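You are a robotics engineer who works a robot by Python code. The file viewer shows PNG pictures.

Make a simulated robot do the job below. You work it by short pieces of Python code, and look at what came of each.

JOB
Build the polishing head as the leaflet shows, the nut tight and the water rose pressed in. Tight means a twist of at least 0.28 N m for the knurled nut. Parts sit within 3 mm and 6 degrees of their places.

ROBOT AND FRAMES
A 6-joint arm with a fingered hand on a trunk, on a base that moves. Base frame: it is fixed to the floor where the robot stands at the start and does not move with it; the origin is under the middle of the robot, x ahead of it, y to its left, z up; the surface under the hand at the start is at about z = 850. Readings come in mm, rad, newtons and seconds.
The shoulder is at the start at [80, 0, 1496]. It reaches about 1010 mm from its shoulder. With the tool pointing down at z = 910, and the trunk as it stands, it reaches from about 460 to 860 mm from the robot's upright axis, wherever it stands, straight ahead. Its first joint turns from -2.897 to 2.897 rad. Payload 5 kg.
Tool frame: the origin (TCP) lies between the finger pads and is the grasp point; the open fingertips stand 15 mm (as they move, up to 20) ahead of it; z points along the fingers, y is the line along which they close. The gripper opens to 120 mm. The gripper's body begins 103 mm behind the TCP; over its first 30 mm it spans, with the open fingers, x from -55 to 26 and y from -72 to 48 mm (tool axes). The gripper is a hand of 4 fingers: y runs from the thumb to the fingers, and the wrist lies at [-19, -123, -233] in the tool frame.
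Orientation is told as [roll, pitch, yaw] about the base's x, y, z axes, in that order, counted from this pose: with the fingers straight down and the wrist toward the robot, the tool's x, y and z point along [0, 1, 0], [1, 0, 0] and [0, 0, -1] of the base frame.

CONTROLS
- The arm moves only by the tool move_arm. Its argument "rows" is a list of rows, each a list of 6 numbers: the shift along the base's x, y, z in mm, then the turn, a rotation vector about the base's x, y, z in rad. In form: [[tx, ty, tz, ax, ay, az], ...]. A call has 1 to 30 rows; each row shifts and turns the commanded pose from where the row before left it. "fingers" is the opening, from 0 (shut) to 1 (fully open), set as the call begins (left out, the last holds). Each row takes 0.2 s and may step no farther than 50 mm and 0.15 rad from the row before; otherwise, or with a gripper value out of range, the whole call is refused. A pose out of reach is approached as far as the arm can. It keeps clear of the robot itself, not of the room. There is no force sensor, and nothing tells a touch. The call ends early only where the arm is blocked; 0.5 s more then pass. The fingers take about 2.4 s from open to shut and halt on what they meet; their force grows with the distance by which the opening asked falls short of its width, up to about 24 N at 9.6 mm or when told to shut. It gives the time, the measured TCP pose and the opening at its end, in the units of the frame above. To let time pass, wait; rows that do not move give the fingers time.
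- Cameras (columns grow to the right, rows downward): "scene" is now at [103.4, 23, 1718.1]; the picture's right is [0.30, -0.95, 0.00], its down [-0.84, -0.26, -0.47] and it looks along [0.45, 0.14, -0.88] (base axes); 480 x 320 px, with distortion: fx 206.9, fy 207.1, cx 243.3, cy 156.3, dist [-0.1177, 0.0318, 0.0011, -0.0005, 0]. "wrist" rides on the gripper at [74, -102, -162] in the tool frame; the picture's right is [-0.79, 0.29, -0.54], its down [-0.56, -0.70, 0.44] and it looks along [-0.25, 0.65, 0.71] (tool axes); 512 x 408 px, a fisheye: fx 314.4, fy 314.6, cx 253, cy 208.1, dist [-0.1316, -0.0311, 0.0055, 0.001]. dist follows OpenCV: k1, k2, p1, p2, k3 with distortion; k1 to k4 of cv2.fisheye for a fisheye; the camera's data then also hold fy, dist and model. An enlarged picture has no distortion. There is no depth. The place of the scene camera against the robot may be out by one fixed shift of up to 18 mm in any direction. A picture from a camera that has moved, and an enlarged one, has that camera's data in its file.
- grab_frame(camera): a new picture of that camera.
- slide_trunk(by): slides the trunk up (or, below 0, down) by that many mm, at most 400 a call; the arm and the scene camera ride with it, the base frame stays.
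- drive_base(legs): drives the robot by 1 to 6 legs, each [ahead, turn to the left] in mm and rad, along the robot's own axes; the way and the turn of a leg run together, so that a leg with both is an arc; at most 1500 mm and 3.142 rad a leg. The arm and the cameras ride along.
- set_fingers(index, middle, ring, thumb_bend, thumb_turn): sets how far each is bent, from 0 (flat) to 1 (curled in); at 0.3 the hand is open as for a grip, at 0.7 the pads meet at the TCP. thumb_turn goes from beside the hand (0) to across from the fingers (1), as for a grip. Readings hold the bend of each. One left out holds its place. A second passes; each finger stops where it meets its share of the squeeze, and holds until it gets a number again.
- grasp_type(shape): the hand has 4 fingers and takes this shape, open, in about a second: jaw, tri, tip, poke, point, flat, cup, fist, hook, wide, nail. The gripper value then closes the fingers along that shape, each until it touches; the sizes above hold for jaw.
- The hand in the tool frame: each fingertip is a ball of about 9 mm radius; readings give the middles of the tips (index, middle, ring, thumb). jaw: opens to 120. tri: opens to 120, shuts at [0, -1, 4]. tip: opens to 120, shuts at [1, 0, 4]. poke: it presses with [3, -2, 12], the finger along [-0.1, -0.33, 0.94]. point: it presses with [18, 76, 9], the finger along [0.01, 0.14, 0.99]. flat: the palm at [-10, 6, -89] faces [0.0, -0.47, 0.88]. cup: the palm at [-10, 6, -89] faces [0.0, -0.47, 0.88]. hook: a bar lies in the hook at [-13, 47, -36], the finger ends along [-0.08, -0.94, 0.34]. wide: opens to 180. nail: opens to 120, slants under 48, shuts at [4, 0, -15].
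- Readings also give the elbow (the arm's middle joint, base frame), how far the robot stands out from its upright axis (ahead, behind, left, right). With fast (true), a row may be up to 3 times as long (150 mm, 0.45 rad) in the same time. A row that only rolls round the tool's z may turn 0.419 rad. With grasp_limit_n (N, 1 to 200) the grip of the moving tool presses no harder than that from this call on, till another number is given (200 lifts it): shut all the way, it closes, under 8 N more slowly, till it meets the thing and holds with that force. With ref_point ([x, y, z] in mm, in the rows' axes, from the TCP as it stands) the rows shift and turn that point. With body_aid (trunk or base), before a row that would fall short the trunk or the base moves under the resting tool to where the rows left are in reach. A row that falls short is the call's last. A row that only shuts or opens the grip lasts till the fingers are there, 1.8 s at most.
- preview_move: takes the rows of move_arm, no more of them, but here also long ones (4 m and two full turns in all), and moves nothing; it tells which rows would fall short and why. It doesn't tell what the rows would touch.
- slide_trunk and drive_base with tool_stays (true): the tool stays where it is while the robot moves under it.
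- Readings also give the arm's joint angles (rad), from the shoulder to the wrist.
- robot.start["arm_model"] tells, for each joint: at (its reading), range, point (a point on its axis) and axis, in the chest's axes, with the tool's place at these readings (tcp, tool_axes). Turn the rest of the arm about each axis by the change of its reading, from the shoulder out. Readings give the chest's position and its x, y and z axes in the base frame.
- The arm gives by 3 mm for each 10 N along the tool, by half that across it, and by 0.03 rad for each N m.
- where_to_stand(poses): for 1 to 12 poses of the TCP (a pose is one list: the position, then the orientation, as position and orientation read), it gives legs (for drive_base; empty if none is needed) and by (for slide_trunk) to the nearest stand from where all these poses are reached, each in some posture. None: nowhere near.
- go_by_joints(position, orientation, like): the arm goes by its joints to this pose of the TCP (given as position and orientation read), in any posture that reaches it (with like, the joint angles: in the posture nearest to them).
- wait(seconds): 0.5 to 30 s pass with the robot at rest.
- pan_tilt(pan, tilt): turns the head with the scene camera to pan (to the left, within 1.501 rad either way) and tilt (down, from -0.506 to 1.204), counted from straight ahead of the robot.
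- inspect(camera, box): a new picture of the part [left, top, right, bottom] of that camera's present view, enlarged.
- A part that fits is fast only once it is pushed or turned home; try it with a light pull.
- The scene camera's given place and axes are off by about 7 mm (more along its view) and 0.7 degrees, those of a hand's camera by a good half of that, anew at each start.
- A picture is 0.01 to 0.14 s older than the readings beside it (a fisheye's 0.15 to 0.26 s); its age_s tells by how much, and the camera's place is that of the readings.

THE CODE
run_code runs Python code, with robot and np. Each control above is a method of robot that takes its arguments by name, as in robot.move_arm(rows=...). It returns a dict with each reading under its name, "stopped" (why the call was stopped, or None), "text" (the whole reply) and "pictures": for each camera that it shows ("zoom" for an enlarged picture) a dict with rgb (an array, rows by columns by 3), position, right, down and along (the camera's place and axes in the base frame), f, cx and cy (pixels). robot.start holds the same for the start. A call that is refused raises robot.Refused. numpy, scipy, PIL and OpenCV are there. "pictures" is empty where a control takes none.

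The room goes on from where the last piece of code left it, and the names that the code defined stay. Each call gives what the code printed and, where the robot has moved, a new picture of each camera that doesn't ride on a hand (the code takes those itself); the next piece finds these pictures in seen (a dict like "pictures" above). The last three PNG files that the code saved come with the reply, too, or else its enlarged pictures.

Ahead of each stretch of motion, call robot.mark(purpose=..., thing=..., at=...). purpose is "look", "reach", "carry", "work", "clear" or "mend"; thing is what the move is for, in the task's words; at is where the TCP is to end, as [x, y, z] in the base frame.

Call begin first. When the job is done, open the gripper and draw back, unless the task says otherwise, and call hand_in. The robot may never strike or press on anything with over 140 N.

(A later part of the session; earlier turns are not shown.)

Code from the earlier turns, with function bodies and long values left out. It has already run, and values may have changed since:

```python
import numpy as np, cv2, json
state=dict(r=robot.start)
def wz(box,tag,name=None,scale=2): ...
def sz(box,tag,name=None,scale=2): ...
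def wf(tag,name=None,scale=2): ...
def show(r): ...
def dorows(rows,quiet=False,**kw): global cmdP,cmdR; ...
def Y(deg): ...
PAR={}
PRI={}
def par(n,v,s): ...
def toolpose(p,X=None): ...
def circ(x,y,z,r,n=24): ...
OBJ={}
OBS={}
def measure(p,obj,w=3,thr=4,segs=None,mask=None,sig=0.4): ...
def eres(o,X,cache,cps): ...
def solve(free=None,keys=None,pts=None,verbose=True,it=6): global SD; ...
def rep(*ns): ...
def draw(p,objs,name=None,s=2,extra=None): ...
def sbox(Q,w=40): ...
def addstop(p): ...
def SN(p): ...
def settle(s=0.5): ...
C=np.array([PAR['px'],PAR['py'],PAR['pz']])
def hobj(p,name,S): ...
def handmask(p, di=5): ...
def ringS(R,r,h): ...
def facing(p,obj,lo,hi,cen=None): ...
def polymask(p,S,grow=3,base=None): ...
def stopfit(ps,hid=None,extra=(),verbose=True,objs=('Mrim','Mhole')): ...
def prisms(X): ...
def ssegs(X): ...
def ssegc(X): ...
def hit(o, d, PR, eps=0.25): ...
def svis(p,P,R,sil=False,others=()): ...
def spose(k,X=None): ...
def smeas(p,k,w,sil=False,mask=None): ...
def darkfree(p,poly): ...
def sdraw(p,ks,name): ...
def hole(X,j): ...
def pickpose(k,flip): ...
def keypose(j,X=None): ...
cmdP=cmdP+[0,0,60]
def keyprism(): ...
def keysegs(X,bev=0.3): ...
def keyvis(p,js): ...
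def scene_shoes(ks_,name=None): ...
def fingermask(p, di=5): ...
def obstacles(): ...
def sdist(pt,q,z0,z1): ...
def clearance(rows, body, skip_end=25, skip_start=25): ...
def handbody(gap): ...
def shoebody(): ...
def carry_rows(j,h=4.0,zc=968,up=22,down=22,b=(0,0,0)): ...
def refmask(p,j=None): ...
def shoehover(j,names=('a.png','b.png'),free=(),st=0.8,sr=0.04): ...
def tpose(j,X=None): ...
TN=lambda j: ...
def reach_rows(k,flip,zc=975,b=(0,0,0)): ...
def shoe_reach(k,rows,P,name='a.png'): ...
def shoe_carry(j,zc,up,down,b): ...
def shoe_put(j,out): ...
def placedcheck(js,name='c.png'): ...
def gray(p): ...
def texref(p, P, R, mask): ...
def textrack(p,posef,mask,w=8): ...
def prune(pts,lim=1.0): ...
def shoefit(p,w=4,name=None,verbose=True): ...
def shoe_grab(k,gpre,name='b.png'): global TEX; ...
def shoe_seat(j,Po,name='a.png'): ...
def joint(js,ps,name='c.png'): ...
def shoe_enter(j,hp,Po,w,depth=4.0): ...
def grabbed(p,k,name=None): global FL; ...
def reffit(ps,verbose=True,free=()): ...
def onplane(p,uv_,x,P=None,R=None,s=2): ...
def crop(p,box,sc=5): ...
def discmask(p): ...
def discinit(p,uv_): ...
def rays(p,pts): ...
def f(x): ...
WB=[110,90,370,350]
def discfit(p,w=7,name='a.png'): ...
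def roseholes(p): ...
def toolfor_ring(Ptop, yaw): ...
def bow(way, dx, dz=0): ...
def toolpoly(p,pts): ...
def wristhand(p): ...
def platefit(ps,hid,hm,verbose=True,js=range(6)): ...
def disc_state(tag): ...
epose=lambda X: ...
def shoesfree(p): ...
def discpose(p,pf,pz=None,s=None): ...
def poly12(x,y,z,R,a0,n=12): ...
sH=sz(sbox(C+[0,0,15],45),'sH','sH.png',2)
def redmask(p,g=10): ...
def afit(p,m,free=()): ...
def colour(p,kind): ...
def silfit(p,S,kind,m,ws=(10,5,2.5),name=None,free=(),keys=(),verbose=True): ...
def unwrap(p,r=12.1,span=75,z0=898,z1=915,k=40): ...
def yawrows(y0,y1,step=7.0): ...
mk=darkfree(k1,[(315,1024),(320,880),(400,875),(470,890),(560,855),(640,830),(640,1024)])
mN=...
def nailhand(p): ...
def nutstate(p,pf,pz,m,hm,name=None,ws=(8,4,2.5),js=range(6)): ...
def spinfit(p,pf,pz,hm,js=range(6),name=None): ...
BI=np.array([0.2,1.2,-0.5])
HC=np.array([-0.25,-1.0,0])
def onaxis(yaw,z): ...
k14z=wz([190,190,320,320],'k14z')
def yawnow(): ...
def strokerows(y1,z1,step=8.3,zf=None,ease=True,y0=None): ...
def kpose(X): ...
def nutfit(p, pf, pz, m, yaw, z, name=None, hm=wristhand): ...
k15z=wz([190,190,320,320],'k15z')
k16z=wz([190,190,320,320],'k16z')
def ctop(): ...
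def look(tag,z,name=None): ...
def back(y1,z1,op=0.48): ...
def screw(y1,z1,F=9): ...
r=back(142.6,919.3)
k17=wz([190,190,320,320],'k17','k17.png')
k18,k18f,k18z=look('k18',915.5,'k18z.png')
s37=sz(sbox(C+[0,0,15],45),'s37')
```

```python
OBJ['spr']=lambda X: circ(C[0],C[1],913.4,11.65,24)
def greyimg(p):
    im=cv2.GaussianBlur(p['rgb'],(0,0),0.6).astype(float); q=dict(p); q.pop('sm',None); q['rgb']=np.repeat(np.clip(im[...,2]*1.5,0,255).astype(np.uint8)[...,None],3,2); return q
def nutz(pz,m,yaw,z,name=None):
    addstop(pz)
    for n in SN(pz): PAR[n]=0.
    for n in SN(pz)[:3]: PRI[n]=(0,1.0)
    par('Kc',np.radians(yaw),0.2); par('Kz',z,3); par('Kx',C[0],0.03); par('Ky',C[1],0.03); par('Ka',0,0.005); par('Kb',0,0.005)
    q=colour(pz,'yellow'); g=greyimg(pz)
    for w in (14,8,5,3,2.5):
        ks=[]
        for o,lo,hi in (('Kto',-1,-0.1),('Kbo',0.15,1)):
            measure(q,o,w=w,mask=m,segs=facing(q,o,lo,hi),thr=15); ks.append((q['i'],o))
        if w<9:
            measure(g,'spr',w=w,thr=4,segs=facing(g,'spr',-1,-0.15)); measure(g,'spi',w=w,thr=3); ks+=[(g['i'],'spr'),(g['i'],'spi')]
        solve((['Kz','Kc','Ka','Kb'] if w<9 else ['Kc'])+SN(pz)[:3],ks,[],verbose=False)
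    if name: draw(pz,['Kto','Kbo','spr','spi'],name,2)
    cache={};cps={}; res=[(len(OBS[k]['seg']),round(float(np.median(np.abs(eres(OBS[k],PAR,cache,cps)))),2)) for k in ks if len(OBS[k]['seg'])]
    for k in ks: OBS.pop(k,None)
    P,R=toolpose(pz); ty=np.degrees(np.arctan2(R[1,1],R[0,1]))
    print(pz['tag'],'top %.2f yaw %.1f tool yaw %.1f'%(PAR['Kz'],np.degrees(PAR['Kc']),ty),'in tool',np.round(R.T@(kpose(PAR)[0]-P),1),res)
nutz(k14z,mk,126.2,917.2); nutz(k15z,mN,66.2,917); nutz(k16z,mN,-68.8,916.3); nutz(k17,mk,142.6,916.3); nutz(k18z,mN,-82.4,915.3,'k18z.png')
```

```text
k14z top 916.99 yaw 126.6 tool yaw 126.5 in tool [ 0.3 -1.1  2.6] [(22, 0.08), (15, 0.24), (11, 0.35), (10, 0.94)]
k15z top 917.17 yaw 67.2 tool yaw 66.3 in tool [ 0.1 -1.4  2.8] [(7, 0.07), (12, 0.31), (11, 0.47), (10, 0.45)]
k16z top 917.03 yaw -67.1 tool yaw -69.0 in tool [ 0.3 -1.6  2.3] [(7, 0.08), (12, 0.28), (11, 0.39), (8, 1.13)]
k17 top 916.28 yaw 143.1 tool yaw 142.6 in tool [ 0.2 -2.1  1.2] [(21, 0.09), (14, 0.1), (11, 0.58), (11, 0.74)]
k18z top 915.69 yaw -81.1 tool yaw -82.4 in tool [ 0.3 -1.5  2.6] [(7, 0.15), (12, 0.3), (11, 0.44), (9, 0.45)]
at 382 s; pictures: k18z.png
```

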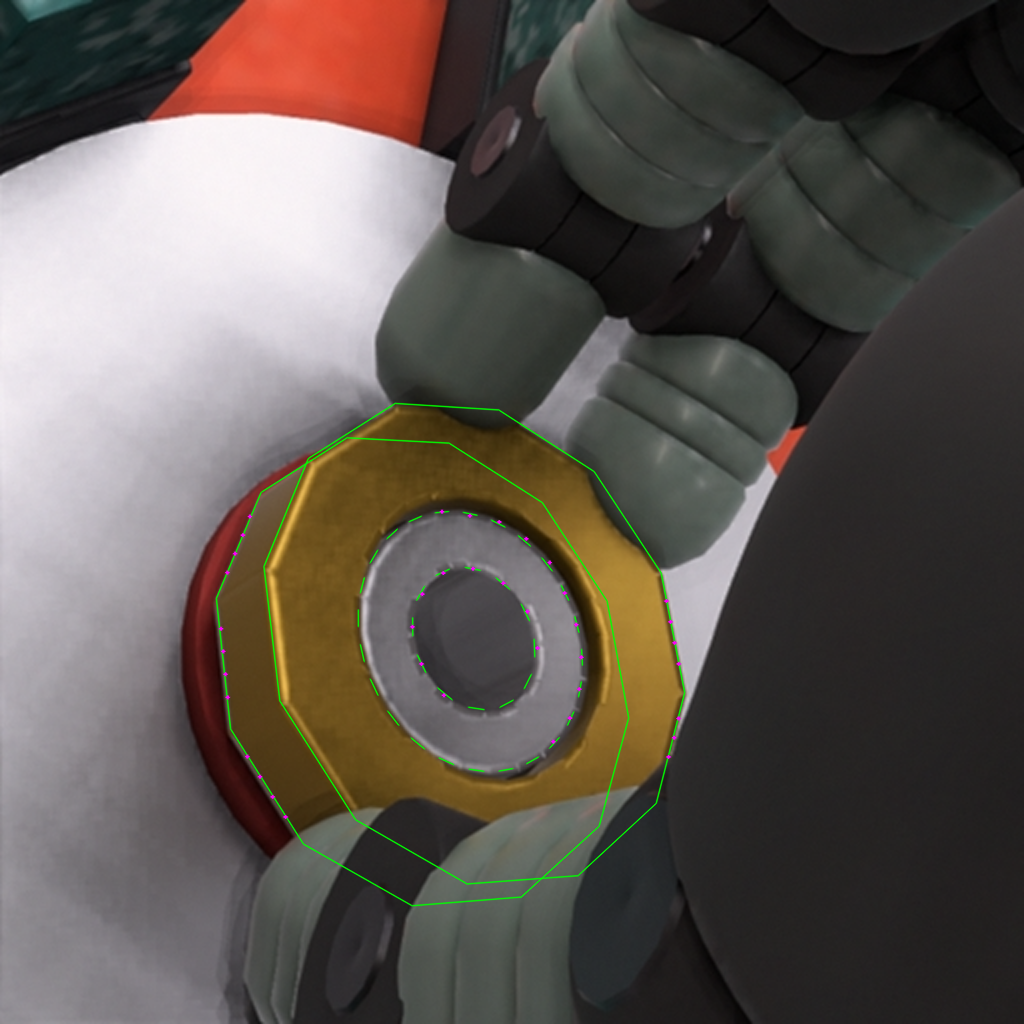

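```python
def BIy(y): f=np.clip((y-100)/42,0,1); return BI*(1-f)+np.array([-0.8,1.5,-1.8])*f
def onaxis(yaw,z): return np.array([C[0],C[1],z])-Y(yaw)@HC-BIy(yaw)
def strokerows(y1,z1,step=8.3,zf=None,ease=True,y0=None):
    y0=state['yaw'] if y0 is None else y0; T=abs(y1-y0)/step; n=int(np.ceil(T+(1.0 if ease else 0))); w=np.ones(n)
    if ease and n>2: w[0]=0.5; w[-1]=0.5
    s=np.cumsum(w)/w.sum(); P=cmdP.copy(); z0=cmdP[2]+BIy(y0)[2]; y=y0; rows=[]; off=cmdP-onaxis(y0,z0)
    for f in s:
        yn=y0+f*(y1-y0); z=z0+f*(z1-z0)+(zf(f) if zf else 0); Q=onaxis(yn,z)+off*max(0,1-3*f)
        rows.append([float(v) for v in np.r_[Q-P,0,0,np.radians(yn-y)]]); P=Q; y=yn
    state['yaw1']=y1; return rows
HC=np.array([0.1,-1.2,0])
t=robot.preview_move(rows=strokerows(157.6,918.3,step=16))['text']; print(t); assert t.startswith('every row')
r=back(157.6,918.3); show(r)
k19=wz([190,190,320,320],'k19'); nutz(k19,mk,157.6,915.3,'k19.png')
print(len(strokerows(-80.4,917.3)))
```

```text
every row is in reach
fingertips at the last pose, as now bent (base frame): [[431.0, 427.0, 915.0], [440.0, 448.0, 915.0], [476.0, 456.0, 997.0], [486.0, 416.0, 916.0]]
t 387.8 stopped None pos [459.4, 427.0, 918.9] ori [-0.002, -0.001, 2.75] gap 56.5
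  cmd [459.25 425.18 920.1 ] [0.   0.   2.75] err [ 0.15  1.82 -1.2 ] [ 2.  0. -1.] tips [[10.7, 37.7, 5.6], [-11.2, 36.1, 3.8], [-32.7, -9.6, -65.1], [0.2, -39.1, 4.1]] chest [0.7, 0.5, 1511.4]
k19 top 915.25 yaw 159.3 tool yaw 157.5 in tool [ 1.6 -0.9  3. ] [(24, 0.09), (17, 0.09), (11, 0.78), (11, 1.06)]
30
at 388 s; pictures: scene, k19.png
```

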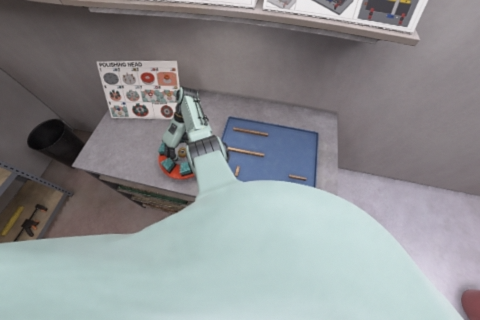

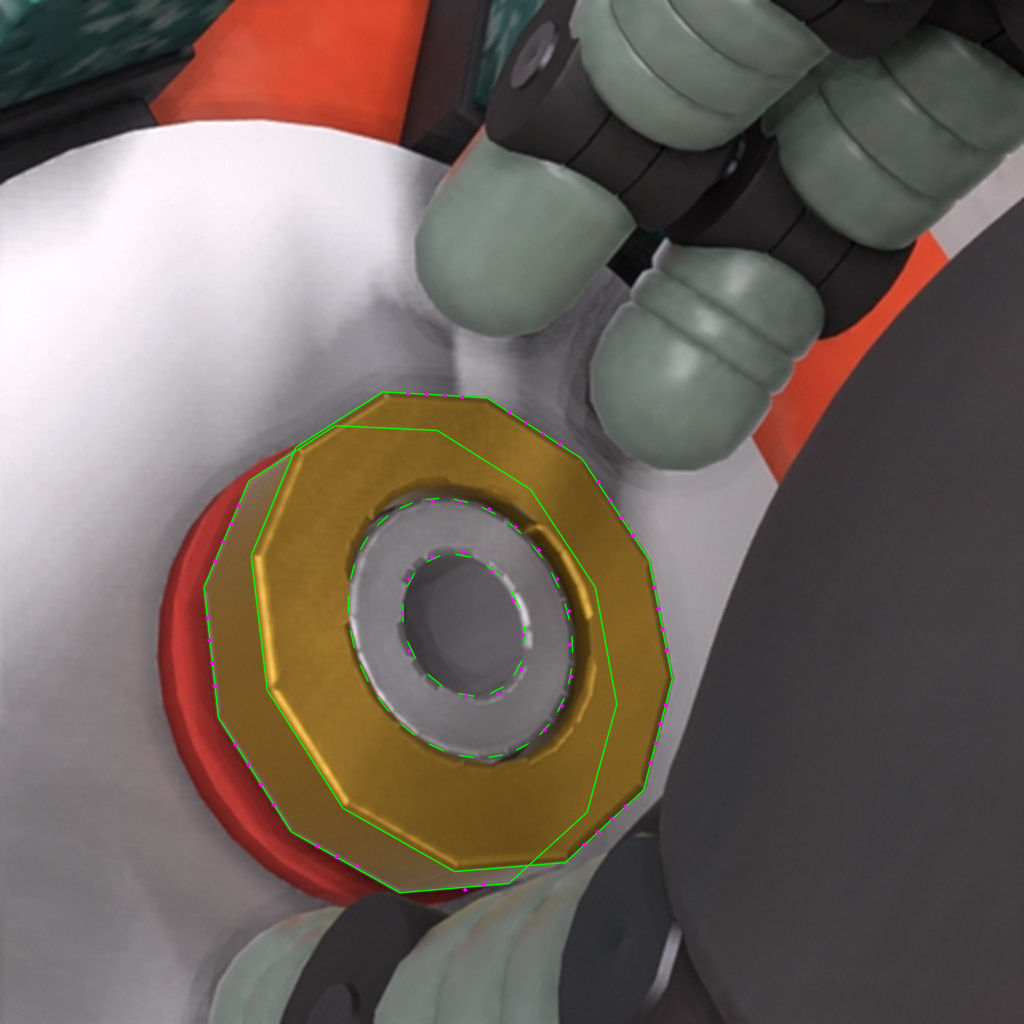

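```python
def BIy(y): f=np.clip((y-100)/42,0,1); return BI*(1-f)+np.array([-0.2,2.4,-2.0])*f
def screw(y1,z1,F=9):
    dorows([[0]*6],quiet=True,fingers=0.0,grasp_limit_n=F)
    rows=strokerows(y1,z1,step=8.4); r=dorows(rows,quiet=True); state['yaw']=state['yaw1']; return r
t=robot.preview_move(rows=strokerows(-83.6,917.3,step=8.4))['text']; assert t.startswith('every row'),t
r=screw(-83.6,917.2); show(r)
r=back(157.8,917.2); show(r)
k20=wz([190,190,320,320],'k20'); nutz(k20,mk,157.8,914.3)
assert abs(PAR['Kz']-914.3)<0.6 and not r['stopped']
r=screw(-83.6,916.2); show(r)
r=back(157.8,916.2); show(r)
k21=wz([190,190,320,320],'k21'); nutz(k21,mk,157.8,913.3,'k21.png')
```

```text
t 395.8 stopped None pos [457.6, 426.1, 918.9] ori [0.009, -0.001, -1.465] gap 34.2
  cmd [459.35 423.73 917.7 ] [ 0.    0.   -1.46] err [-1.75  2.37  1.2 ] [-0. -9. -6.] tips [[12.1, 26.1, 5.6], [-12.1, 25.4, 5.5], [-32.7, -5.8, -77.8], [1.7, -28.4, 3.8]] chest [0.5, 0.7, 1511.4]
t 401.7 stopped None pos [458.5, 425.4, 920.4] ori [0.001, 0.001, 2.75] gap 56.8
  cmd [458.65 424.28 919.2 ] [0.   0.   2.75] err [-0.15  1.12  1.2 ] [-1. -1. -4.] tips [[11.7, 37.1, 5.1], [-10.6, 35.4, 5.0], [-31.9, -8.5, -65.1], [0.0, -38.8, 3.9]] chest [0.6, -0.2, 1511.7]
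k20 top 913.94 yaw 156.8 tool yaw 157.6 in tool [-0.3 -1.1  3.7] [(21, 0.11), (15, 0.08), (11, 0.17), (9, 1.58)]
t 409.9 stopped None pos [459.6, 425.6, 919.8] ori [0.002, 0.001, -1.46] gap 32.3
  cmd [459.35 423.73 916.7 ] [ 0.    0.   -1.46] err [0.25 1.87 3.1 ] [ 1. -2. -1.] tips [[11.8, 24.0, 5.3], [-11.4, 24.9, 5.1], [-33.1, -5.5, -77.7], [0.2, -29.8, 4.1]] chest [0.2, 0.4, 1511.7]
t 415.9 stopped None pos [458.7, 426.6, 919.0] ori [0.006, 0.0, 2.75] gap 57.0
  cmd [458.65 424.28 918.2 ] [0.   0.   2.75] err [0.05 2.32 0.8 ] [-6.  2. -4.] tips [[10.3, 38.0, 5.4], [-10.7, 37.0, 5.0], [-33.3, -8.1, -66.3], [0.0, -39.4, 4.3]] chest [0.7, 0.1, 1511.7]
k21 top 913.25 yaw 157.5 tool yaw 157.6 in tool [-0.1 -0.7  4.8] [(22, 0.11), (15, 0.14), (11, 0.54), (10, 1.08)]
at 416 s; pictures: scene, k21.png
```

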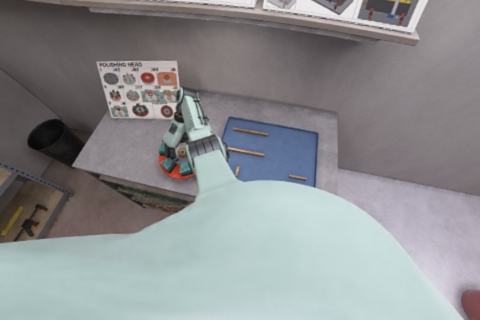

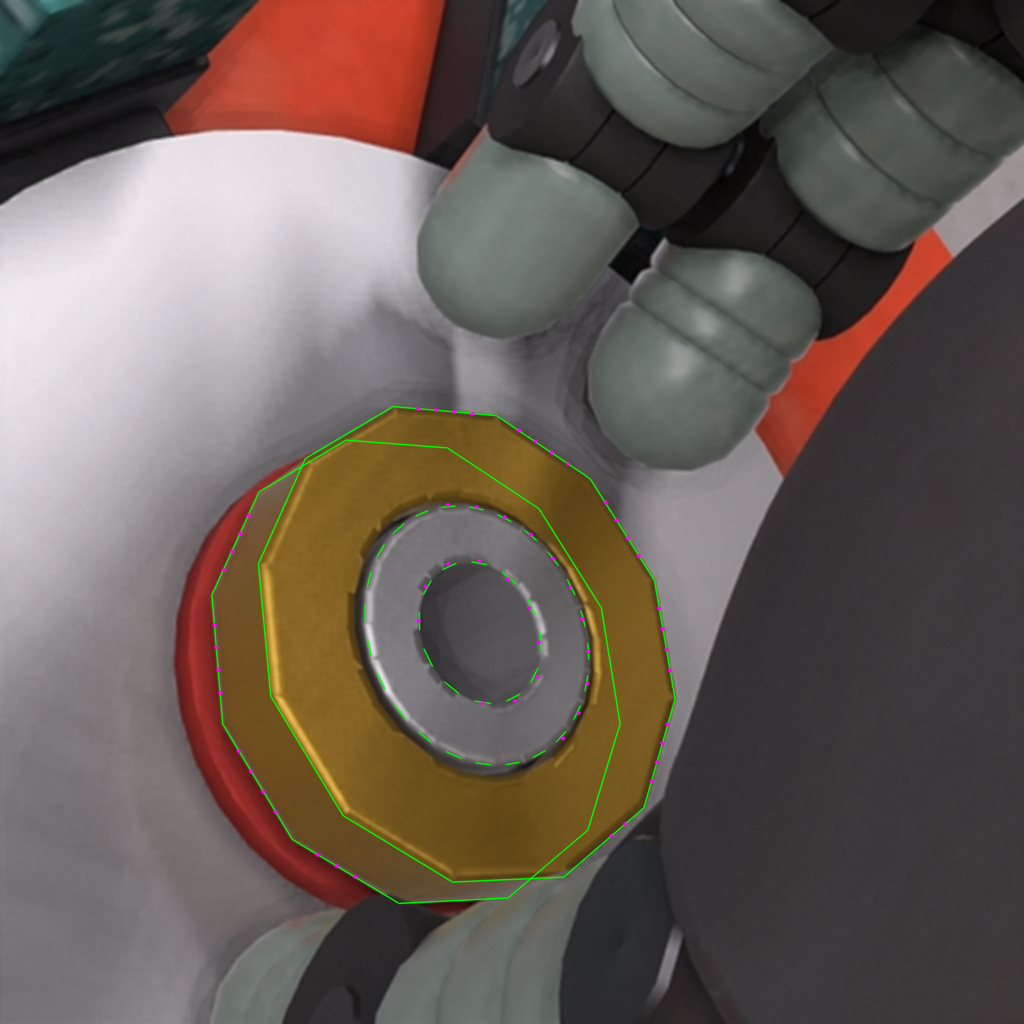

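```python
dorows([[0,0,-1.5,0,0,0],[0,0,-1.2,0,0,0]],quiet=True,fingers=0.0,grasp_limit_n=9)
dorows([[0]*6]*3,quiet=True)
rows=strokerows(-83.6,914.8,step=8.4); r=dorows(rows,quiet=True); state['yaw']=state['yaw1']; show(r)
k22=wz([190,190,320,320],'k22'); nutz(k22,mN,-82.6,912.3)
r=back(157.8,913.9); show(r)
k23=wz([190,190,320,320],'k23'); nutz(k23,mk,157.8,912.3,'k23.png')
```

```text
t 424.2 stopped None pos [459.4, 426.7, 916.1] ori [0.009, -0.002, -1.455] gap 34.4
  cmd [459.35 423.73 915.3 ] [ 0.    0.   -1.46] err [0.05 2.97 0.8 ] [-1. -9.  4.] tips [[10.8, 26.3, 4.0], [-11.1, 24.1, 3.3], [-32.7, -5.2, -78.1], [-0.5, -28.8, 4.1]] chest [-0.7, 1.3, 1511.0]
k22 top 912.70 yaw -83.5 tool yaw -83.4 in tool [ 0.1 -0.9  2.6] [(7, 0.16), (12, 0.22), (11, 0.22), (10, 0.61)]
t 430.0 stopped None pos [458.8, 425.8, 916.9] ori [0.001, 0.0, 2.757] gap 57.9
  cmd [458.65 424.28 915.9 ] [0.   0.   2.75] err [0.15 1.52 1.  ] [-1.  0.  3.] tips [[10.4, 37.6, 4.1], [-12.0, 35.9, 4.3], [-33.7, -9.0, -64.7], [-0.5, -38.6, 3.1]] chest [1.1, 1.1, 1511.3]
k23 top 912.51 yaw 158.2 tool yaw 158.0 in tool [ 0.5 -0.1  2.3] [(24, 0.1), (18, 0.11), (11, 0.78), (10, 0.39)]
at 430 s; pictures: scene, k23.png
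```

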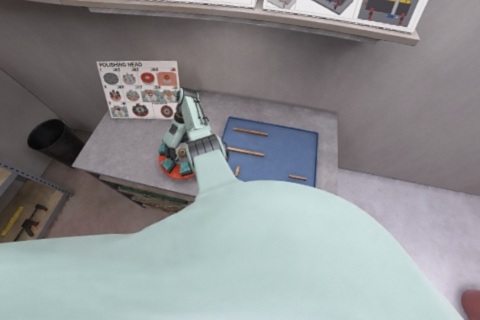

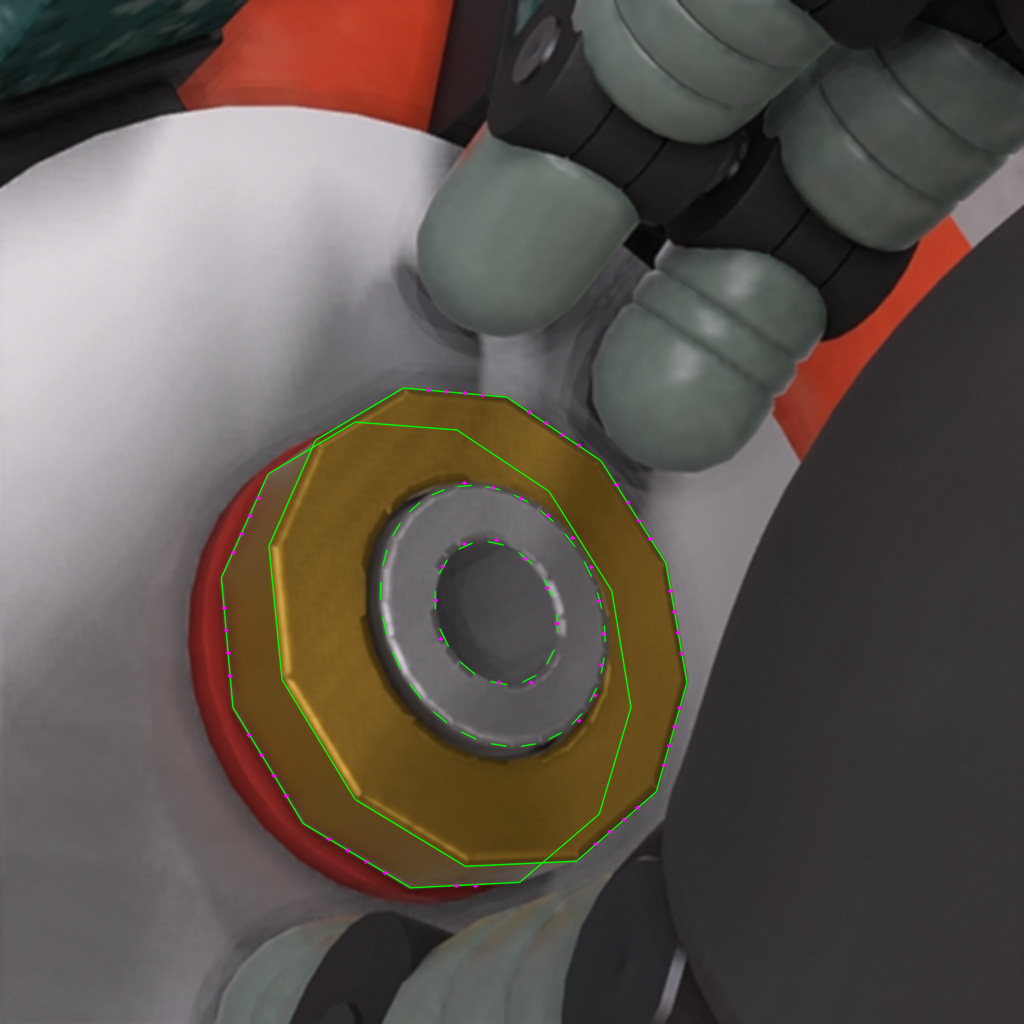

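```python
dorows([[0,0,-0.4,0,0,0]],quiet=True,fingers=0.0,grasp_limit_n=9)
dorows([[0]*6]*3,quiet=True)
rows=strokerows(37.8,914.3,step=8.4); r=dorows(rows,quiet=True); state['yaw']=state['yaw1']; show(r)
k24=wz([190,190,320,320],'k24'); nutz(k24,mN,38.8,911.9,'k24.png')
```

```text
t 436.2 stopped None pos [459.9, 427.9, 914.4] ori [0.007, -0.003, 0.664] gap 35.9
  cmd [460.33 425.59 914.8 ] [0.   0.   0.66] err [-0.43  2.31 -0.4 ] [7. 2. 4.] tips [[10.5, 25.3, 5.3], [-12.1, 25.0, 3.9], [-33.4, -4.6, -77.9], [0.3, -30.5, 2.5]] chest [-0.5, -0.8, 1510.8]
k24 top 911.85 yaw 40.4 tool yaw 38.0 in tool [ 0.2 -2.4  2. ] [(7, 0.04), (12, 0.07), (11, 0.7), (12, 0.71)]
at 436 s; pictures: scene, k24.png
```

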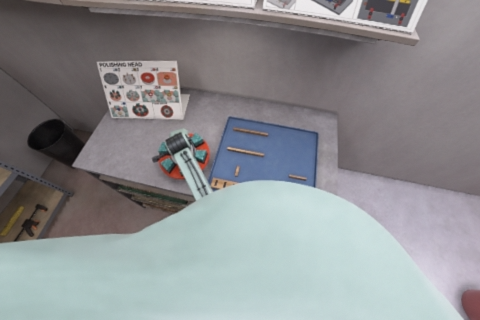

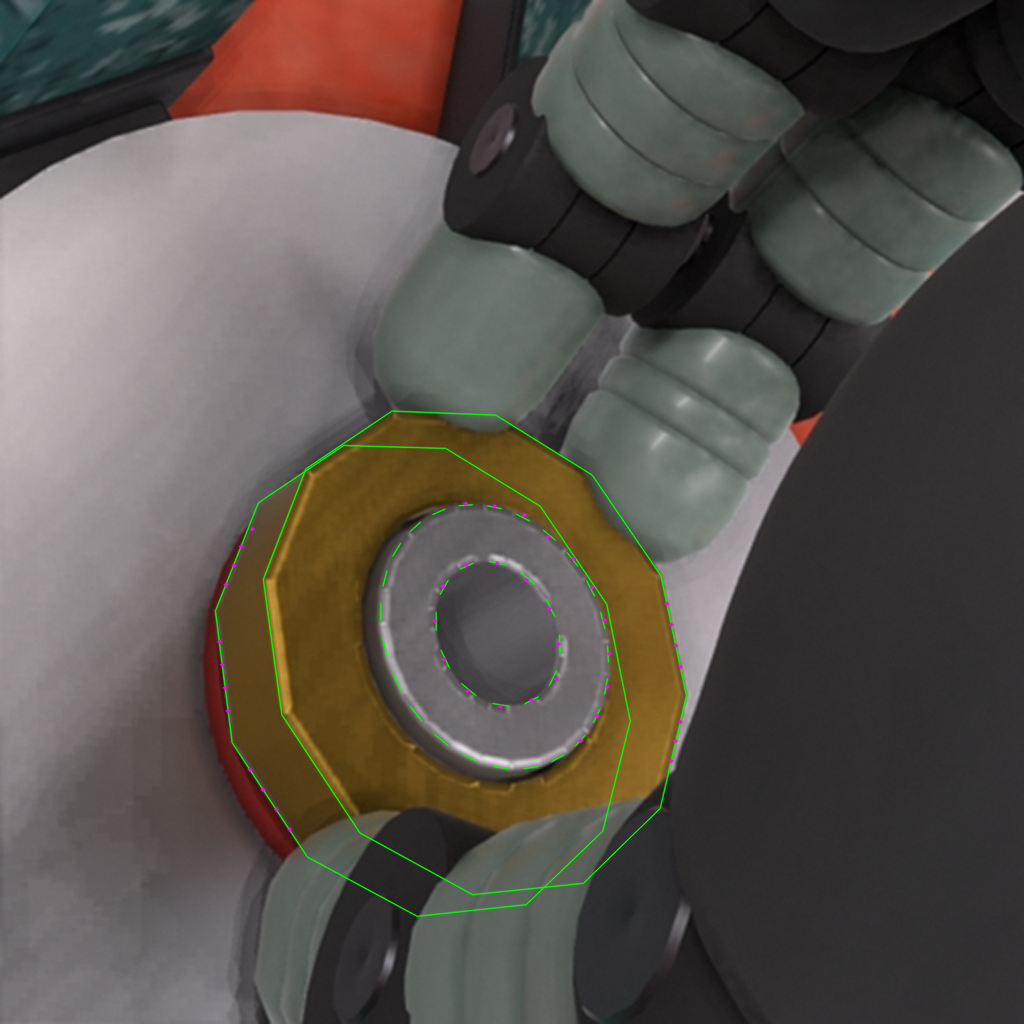

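```python
rows=strokerows(-23,914.2,step=8.4); r=dorows(rows,quiet=True); state['yaw']=state['yaw1']; show(r)
k25=wz([190,190,320,320],'k25'); nutz(k25,mN,-21,911.6,'k25.png')
if np.degrees(PAR['Kc'])+23<4.5 and PAR['Kz']<911.9:
    rows=strokerows(-83.6,914.1,step=8.4); r=dorows(rows,quiet=True); state['yaw']=state['yaw1']; show(r)
    k26=wz([190,190,320,320],'k26'); nutz(k26,mN,-81.6,911.4,'k26.png')
```

```text
t 438.4 stopped None pos [460.5, 426.6, 915.5] ori [0.011, -0.001, -0.401] gap 36.2
  cmd [460.39 424.37 914.7 ] [ 0.   0.  -0.4] err [0.11 2.23 0.8 ] [10. -5.  0.] tips [[12.4, 26.7, 3.8], [-11.6, 26.3, 5.3], [-33.4, -4.6, -77.9], [0.5, -29.7, 4.0]] chest [-0.2, 0.9, 1511.5]
k25 top 911.83 yaw -21.2 tool yaw -22.9 in tool [ 0.4 -1.3  2.9] [(7, 0.1), (12, 0.22), (11, 0.23), (6, 0.93)]
t 440.6 stopped None pos [460.1, 426.2, 913.7] ori [0.007, 0.0, -1.452] gap 36.9
  cmd [459.35 423.73 914.6 ] [ 0.    0.   -1.46] err [ 0.75  2.47 -0.9 ] [ 1. -7.  7.] tips [[11.0, 25.5, 4.5], [-10.6, 26.5, 3.9], [-33.4, -4.6, -77.9], [-0.8, -29.7, 3.6]] chest [-0.1, 0.9, 1511.5]
k26 top 911.67 yaw -80.0 tool yaw -83.2 in tool [-0.  -1.5  2.9] [(7, 0.13), (12, 0.09), (11, 0.39), (11, 0.71)]
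at 441 s; pictures: scene, k25.png, k26.png
```

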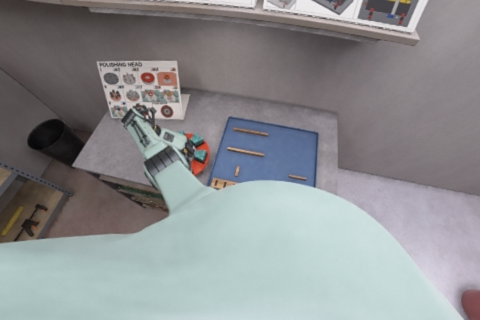

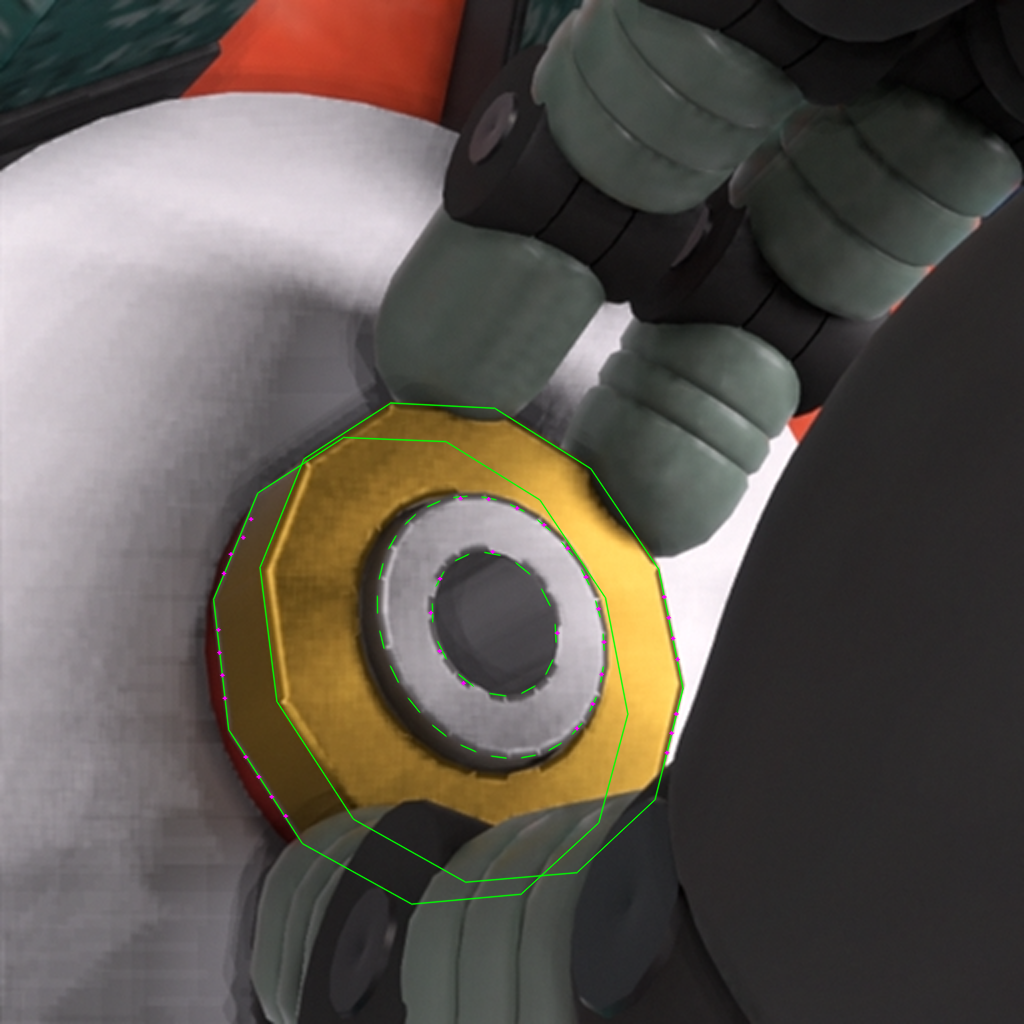

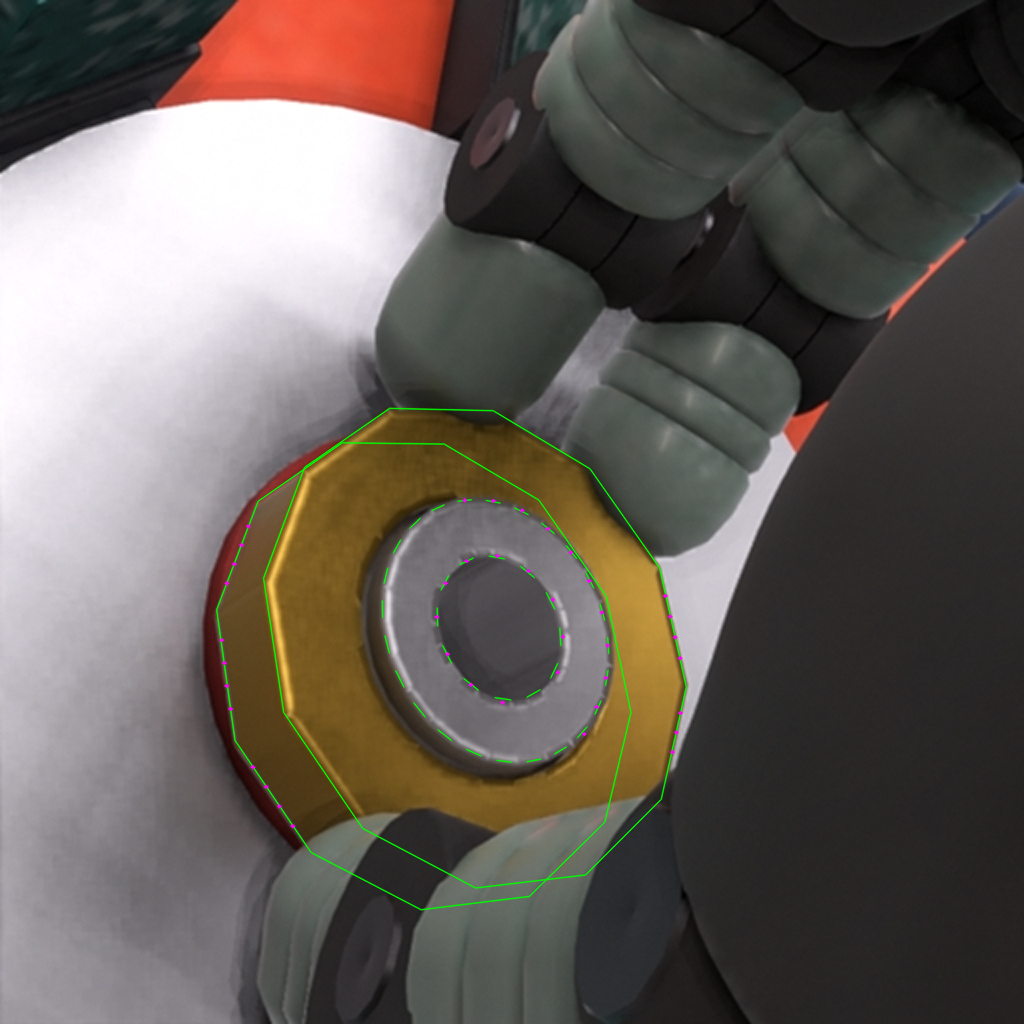

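```python
r=back(100.0,914.6); show(r)
k27=wz([190,190,320,320],'k27'); nutz(k27,mk,100,911.4,'k27.png')
```

```text
t 445.4 stopped None pos [458.2, 426.3, 915.7] ori [-0.002, 0.0, 1.752] gap 56.7
  cmd [459.21 426.13 915.1 ] [0.   0.   1.75] err [-1.01  0.17  0.6 ] [ 0. -2.  7.] tips [[11.1, 36.9, 3.7], [-12.1, 36.3, 4.3], [-32.7, -7.5, -66.2], [-0.6, -38.6, 4.1]] chest [0.1, 0.7, 1511.5]
k27 top 911.44 yaw 101.0 tool yaw 100.4 in tool [ 0.5 -0.9  3.3] [(23, 0.12), (15, 0.05), (12, 1.29), (11, 0.53)]
at 445 s; pictures: scene, k27.png
```

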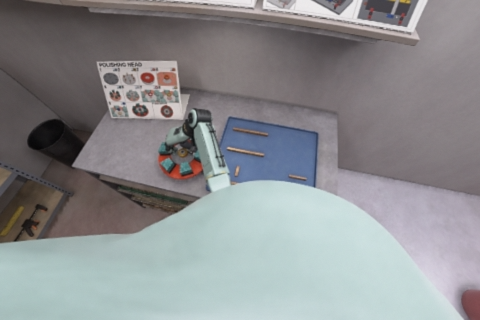

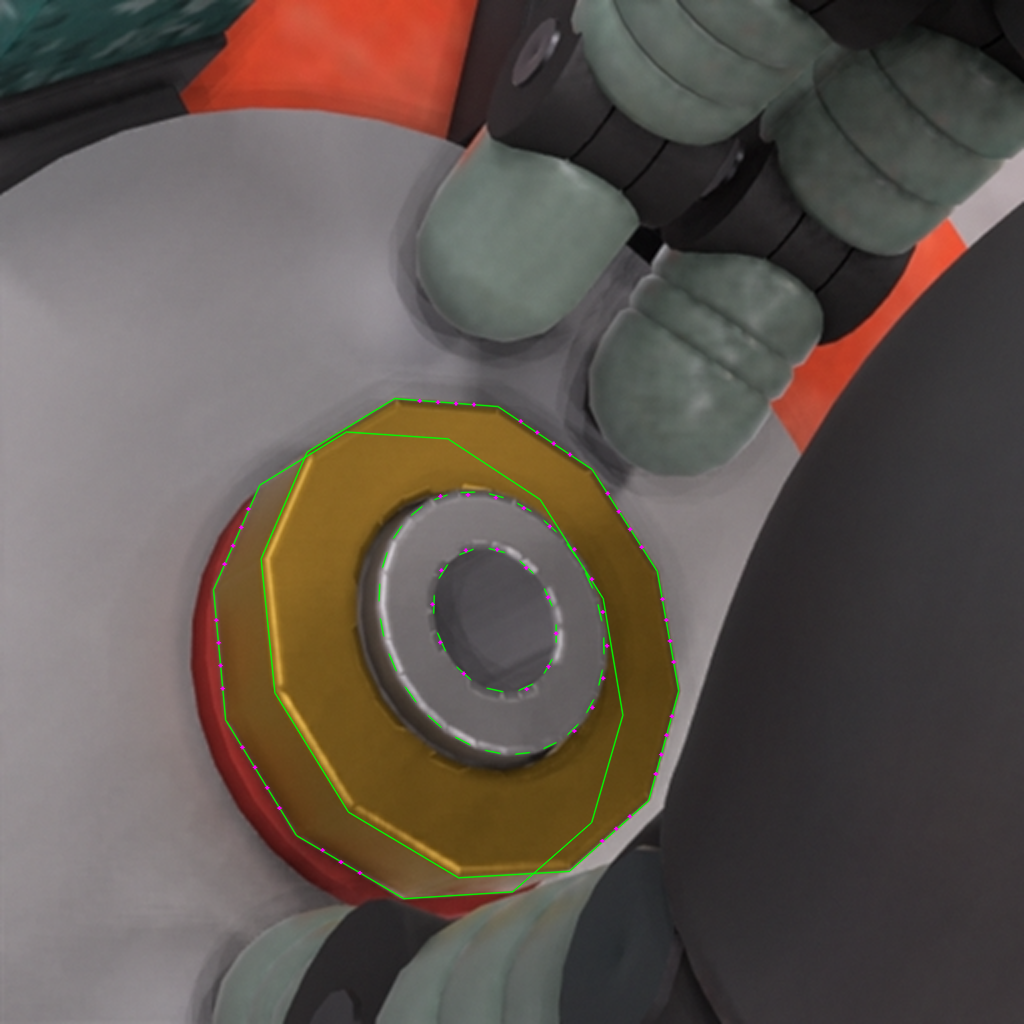

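```python
def nutyaw(pz,m,y,z,span=(0,8,16)):
    best=None
    import io,contextlib
    for d in span:
        f=io.StringIO()
        with contextlib.redirect_stdout(f): nutz(pz,m,y+d,z)
        q=colour(pz,'yellow'); ks=[]
        for o,lo,hi in (('Kto',-1,-0.1),('Kbo',0.15,1)):
            measure(q,o,w=4,mask=m,segs=facing(q,o,lo,hi),thr=15); ks.append((q['i'],o))
        e=np.concatenate([eres(OBS[k],PAR,{},{}) for k in ks]); s=np.mean(np.minimum(np.abs(e),2))
        for k in ks: OBS.pop(k,None)
        if best is None or s<best[0]-0.02: best=(s,y+d)
    nutz(pz,m,best[1],z); return np.degrees(PAR['Kc'])
dorows([[0,0,-0.8,0,0,0]],quiet=True,fingers=0.0,grasp_limit_n=20)
r=dorows([[0]*6]*4,quiet=True); show(r)
k28=wz([190,190,320,320],'k28'); nutz(k28,mN,101,911.4,'k28.png')
lag=0
for i in range(4):
    r=dorows(strokerows(state['yaw']-20,913.8,step=8.4),quiet=True); state['yaw']=state['yaw1']; show(r)
    p=wz([190,190,320,320],'k29_%d'%i); lag=nutyaw(p,mN,state['yaw'],911.2)-state['yaw']; print('LAG %.1f'%lag)
    if lag>4.5 or r['stopped']: break
draw(p,['Kto','Kbo','spi'],'k29.png',2); pw=wz(WB,'k29w'); draw(pw,['Mrim']+['ts%d'%i for i in range(6)],'k29w.png',2);
```

```text
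t 447.9 stopped None pos [458.9, 428.0, 914.3] ori [-0.002, 0.001, 1.75] gap 34.7
  cmd [459.21 426.13 914.3 ] [0.   0.   1.75] err [-0.31  1.87 -0.  ] [-1. -2.  5.] tips [[11.5, 23.5, 5.0], [-11.4, 25.0, 3.8], [-33.3, -6.7, -75.9], [-0.8, -30.0, 2.7]] chest [0.1, 0.4, 1511.3]
k28 top 911.49 yaw 100.3 tool yaw 100.3 in tool [-0.2 -2.4  1.7] [(6, 0.07), (12, 0.13), (12, 0.86), (12, 0.71)]
t 449.2 stopped None pos [459.2, 428.5, 914.4] ori [0.002, 0.005, 1.404] gap 33.0
  cmd [459.63 426.1  914.3 ] [0.  0.  1.4] err [-0.43  2.4   0.1 ] [-5.  3.  8.] tips [[11.5, 23.5, 5.0], [-11.0, 23.6, 4.7], [-33.8, -4.9, -77.3], [-0.8, -30.0, 2.7]] chest [-0.6, 1.5, 1511.1]
k29_0 top 911.55 yaw 82.2 tool yaw 80.4 in tool [-0.4 -2.2  2.3] [(6, 0.1), (12, 0.08), (11, 0.74), (10, 0.23)]
LAG 2.2
t 450.4 stopped None pos [459.3, 427.9, 914.8] ori [0.009, 0.002, 1.052] gap 32.8
  cmd [460.01 425.92 914.3 ] [0.   0.   1.05] err [-0.71  1.98  0.5 ] [3. 9. 5.] tips [[11.5, 23.5, 5.0], [-10.9, 24.8, 4.0], [-33.8, -4.9, -77.3], [-1.2, -29.0, 3.3]] chest [-0.6, 1.4, 1511.1]
k29_1 top 911.20 yaw 65.1 tool yaw 60.4 in tool [-0.4 -2.4  1.5] [(7, 0.1), (11, 0.09), (12, 0.46), (12, 0.89)]
LAG 5.1
at 450 s; pictures: scene, k28.png, k29.png, k29w.png
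```

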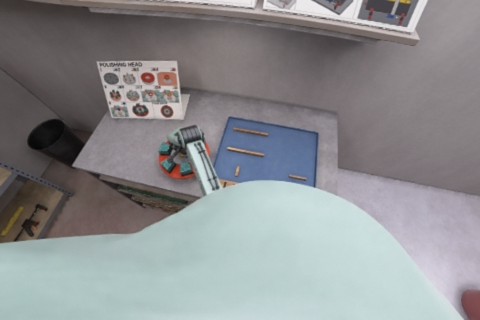

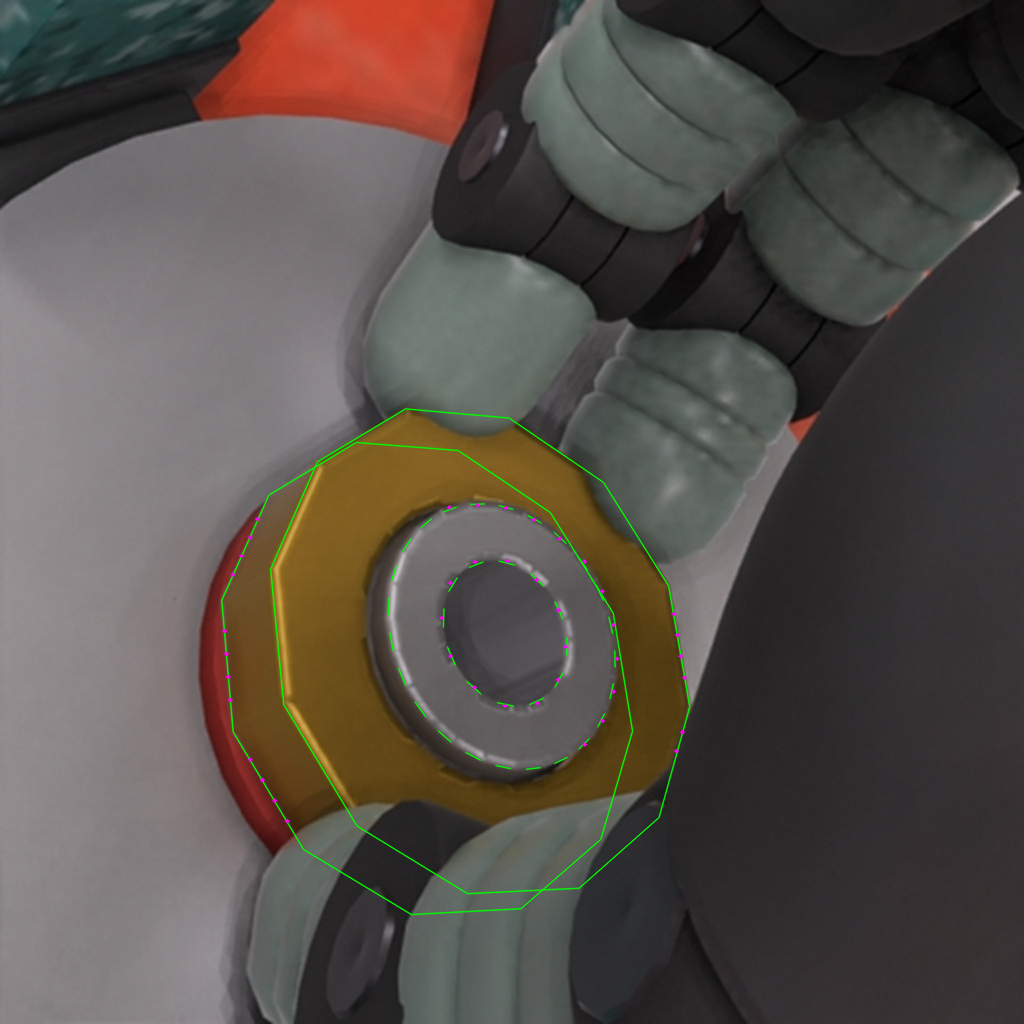

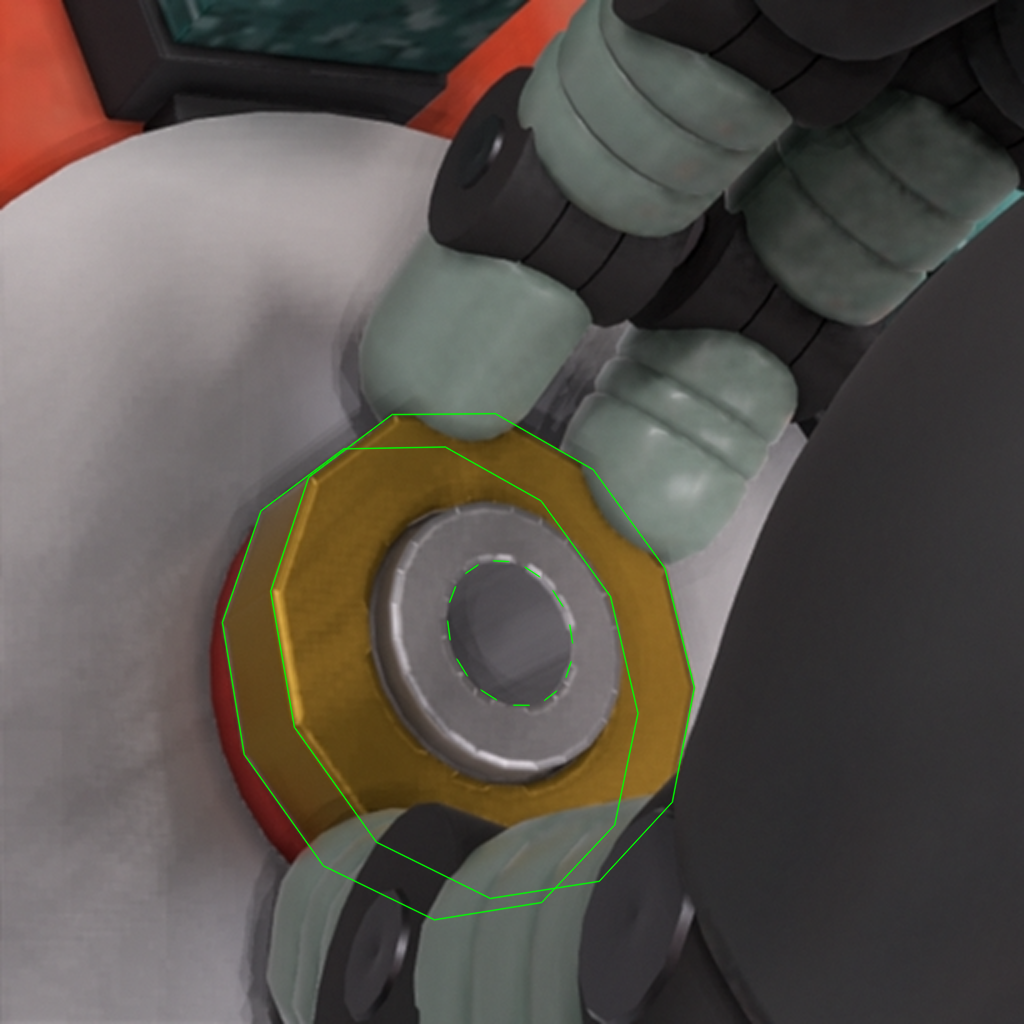

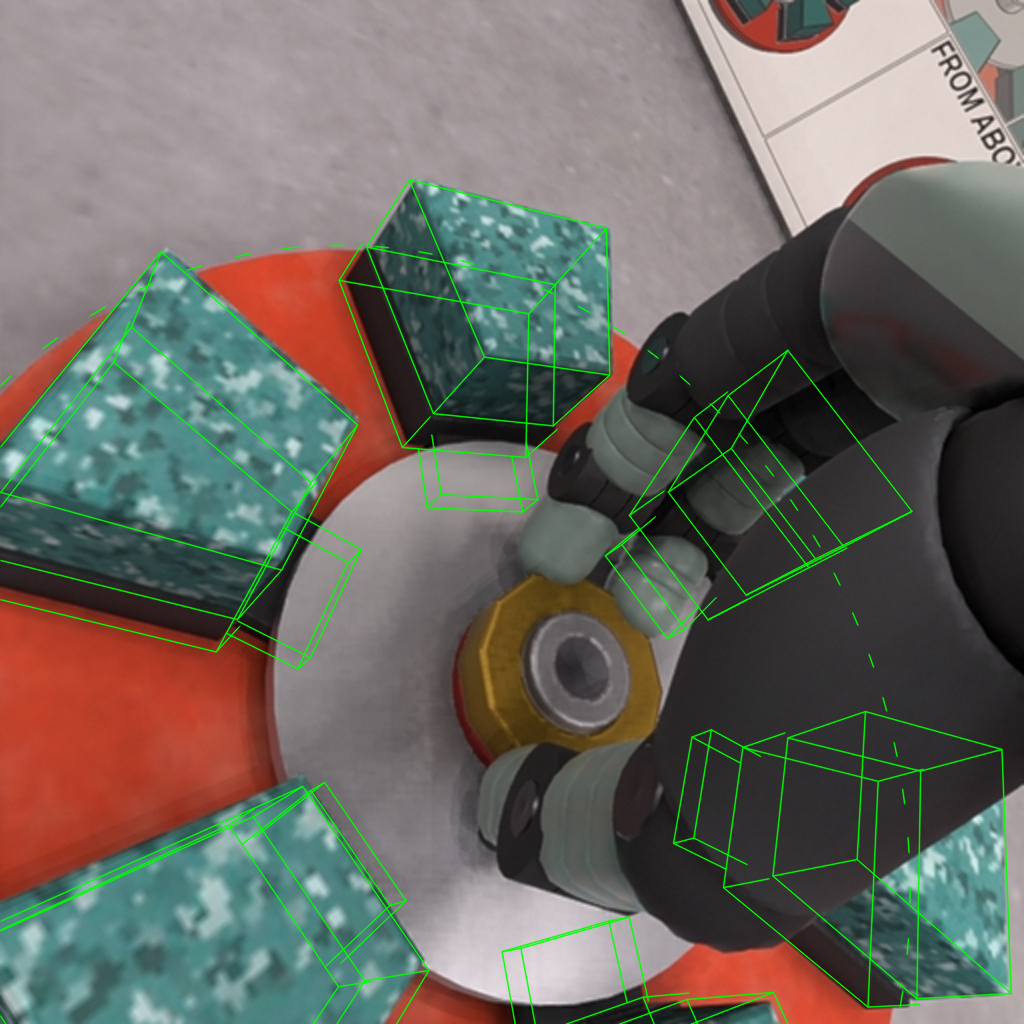

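```python
hist=[(100.3,100.3),(80.4,82.2),(60.4,65.1)]
def step(d,z=913.8,F=None):
    kw={} if F is None else dict(fingers=0.0,grasp_limit_n=F)
    r=dorows(strokerows(state['yaw']-d,z,step=6),quiet=True,**kw); state['yaw']=state['yaw1']; show(r)
    p=wz([190,190,320,320],'kt%d'%len(hist)); l0=hist[-1][1]-hist[-1][0]
    ny=nutyaw(p,mN,state['yaw'],911.1,span=(l0,l0+d/2,l0+d)); hist.append((round(float(np.degrees(r['orientation'][2])),1),round(float(ny),1))); print('HIST',hist); return p
p=step(15,F=24); draw(p,['Kto','Kbo','spi'],'kt.png',2);
```

```text
t 451.5 stopped None pos [459.6, 427.7, 914.7] ori [0.005, -0.001, 0.795] gap 31.3
  cmd [460.24 425.71 914.3 ] [0.   0.   0.79] err [-0.64  1.99  0.4 ] [ 4.  3. 10.] tips [[11.5, 23.5, 5.0], [-12.2, 23.6, 3.9], [-33.8, -4.9, -77.3], [-1.2, -29.0, 3.3]] chest [-0.4, 1.7, 1511.1]
kt3 top 911.03 yaw 49.6 tool yaw 45.5 in tool [-0.3 -2.1  1.7] [(7, 0.09), (11, 0.06), (12, 0.27), (12, 1.05)]
HIST [(100.3, 100.3), (80.4, 82.2), (60.4, 65.1), (45.6, 49.6)]
at 451 s; pictures: scene, kt.png
```

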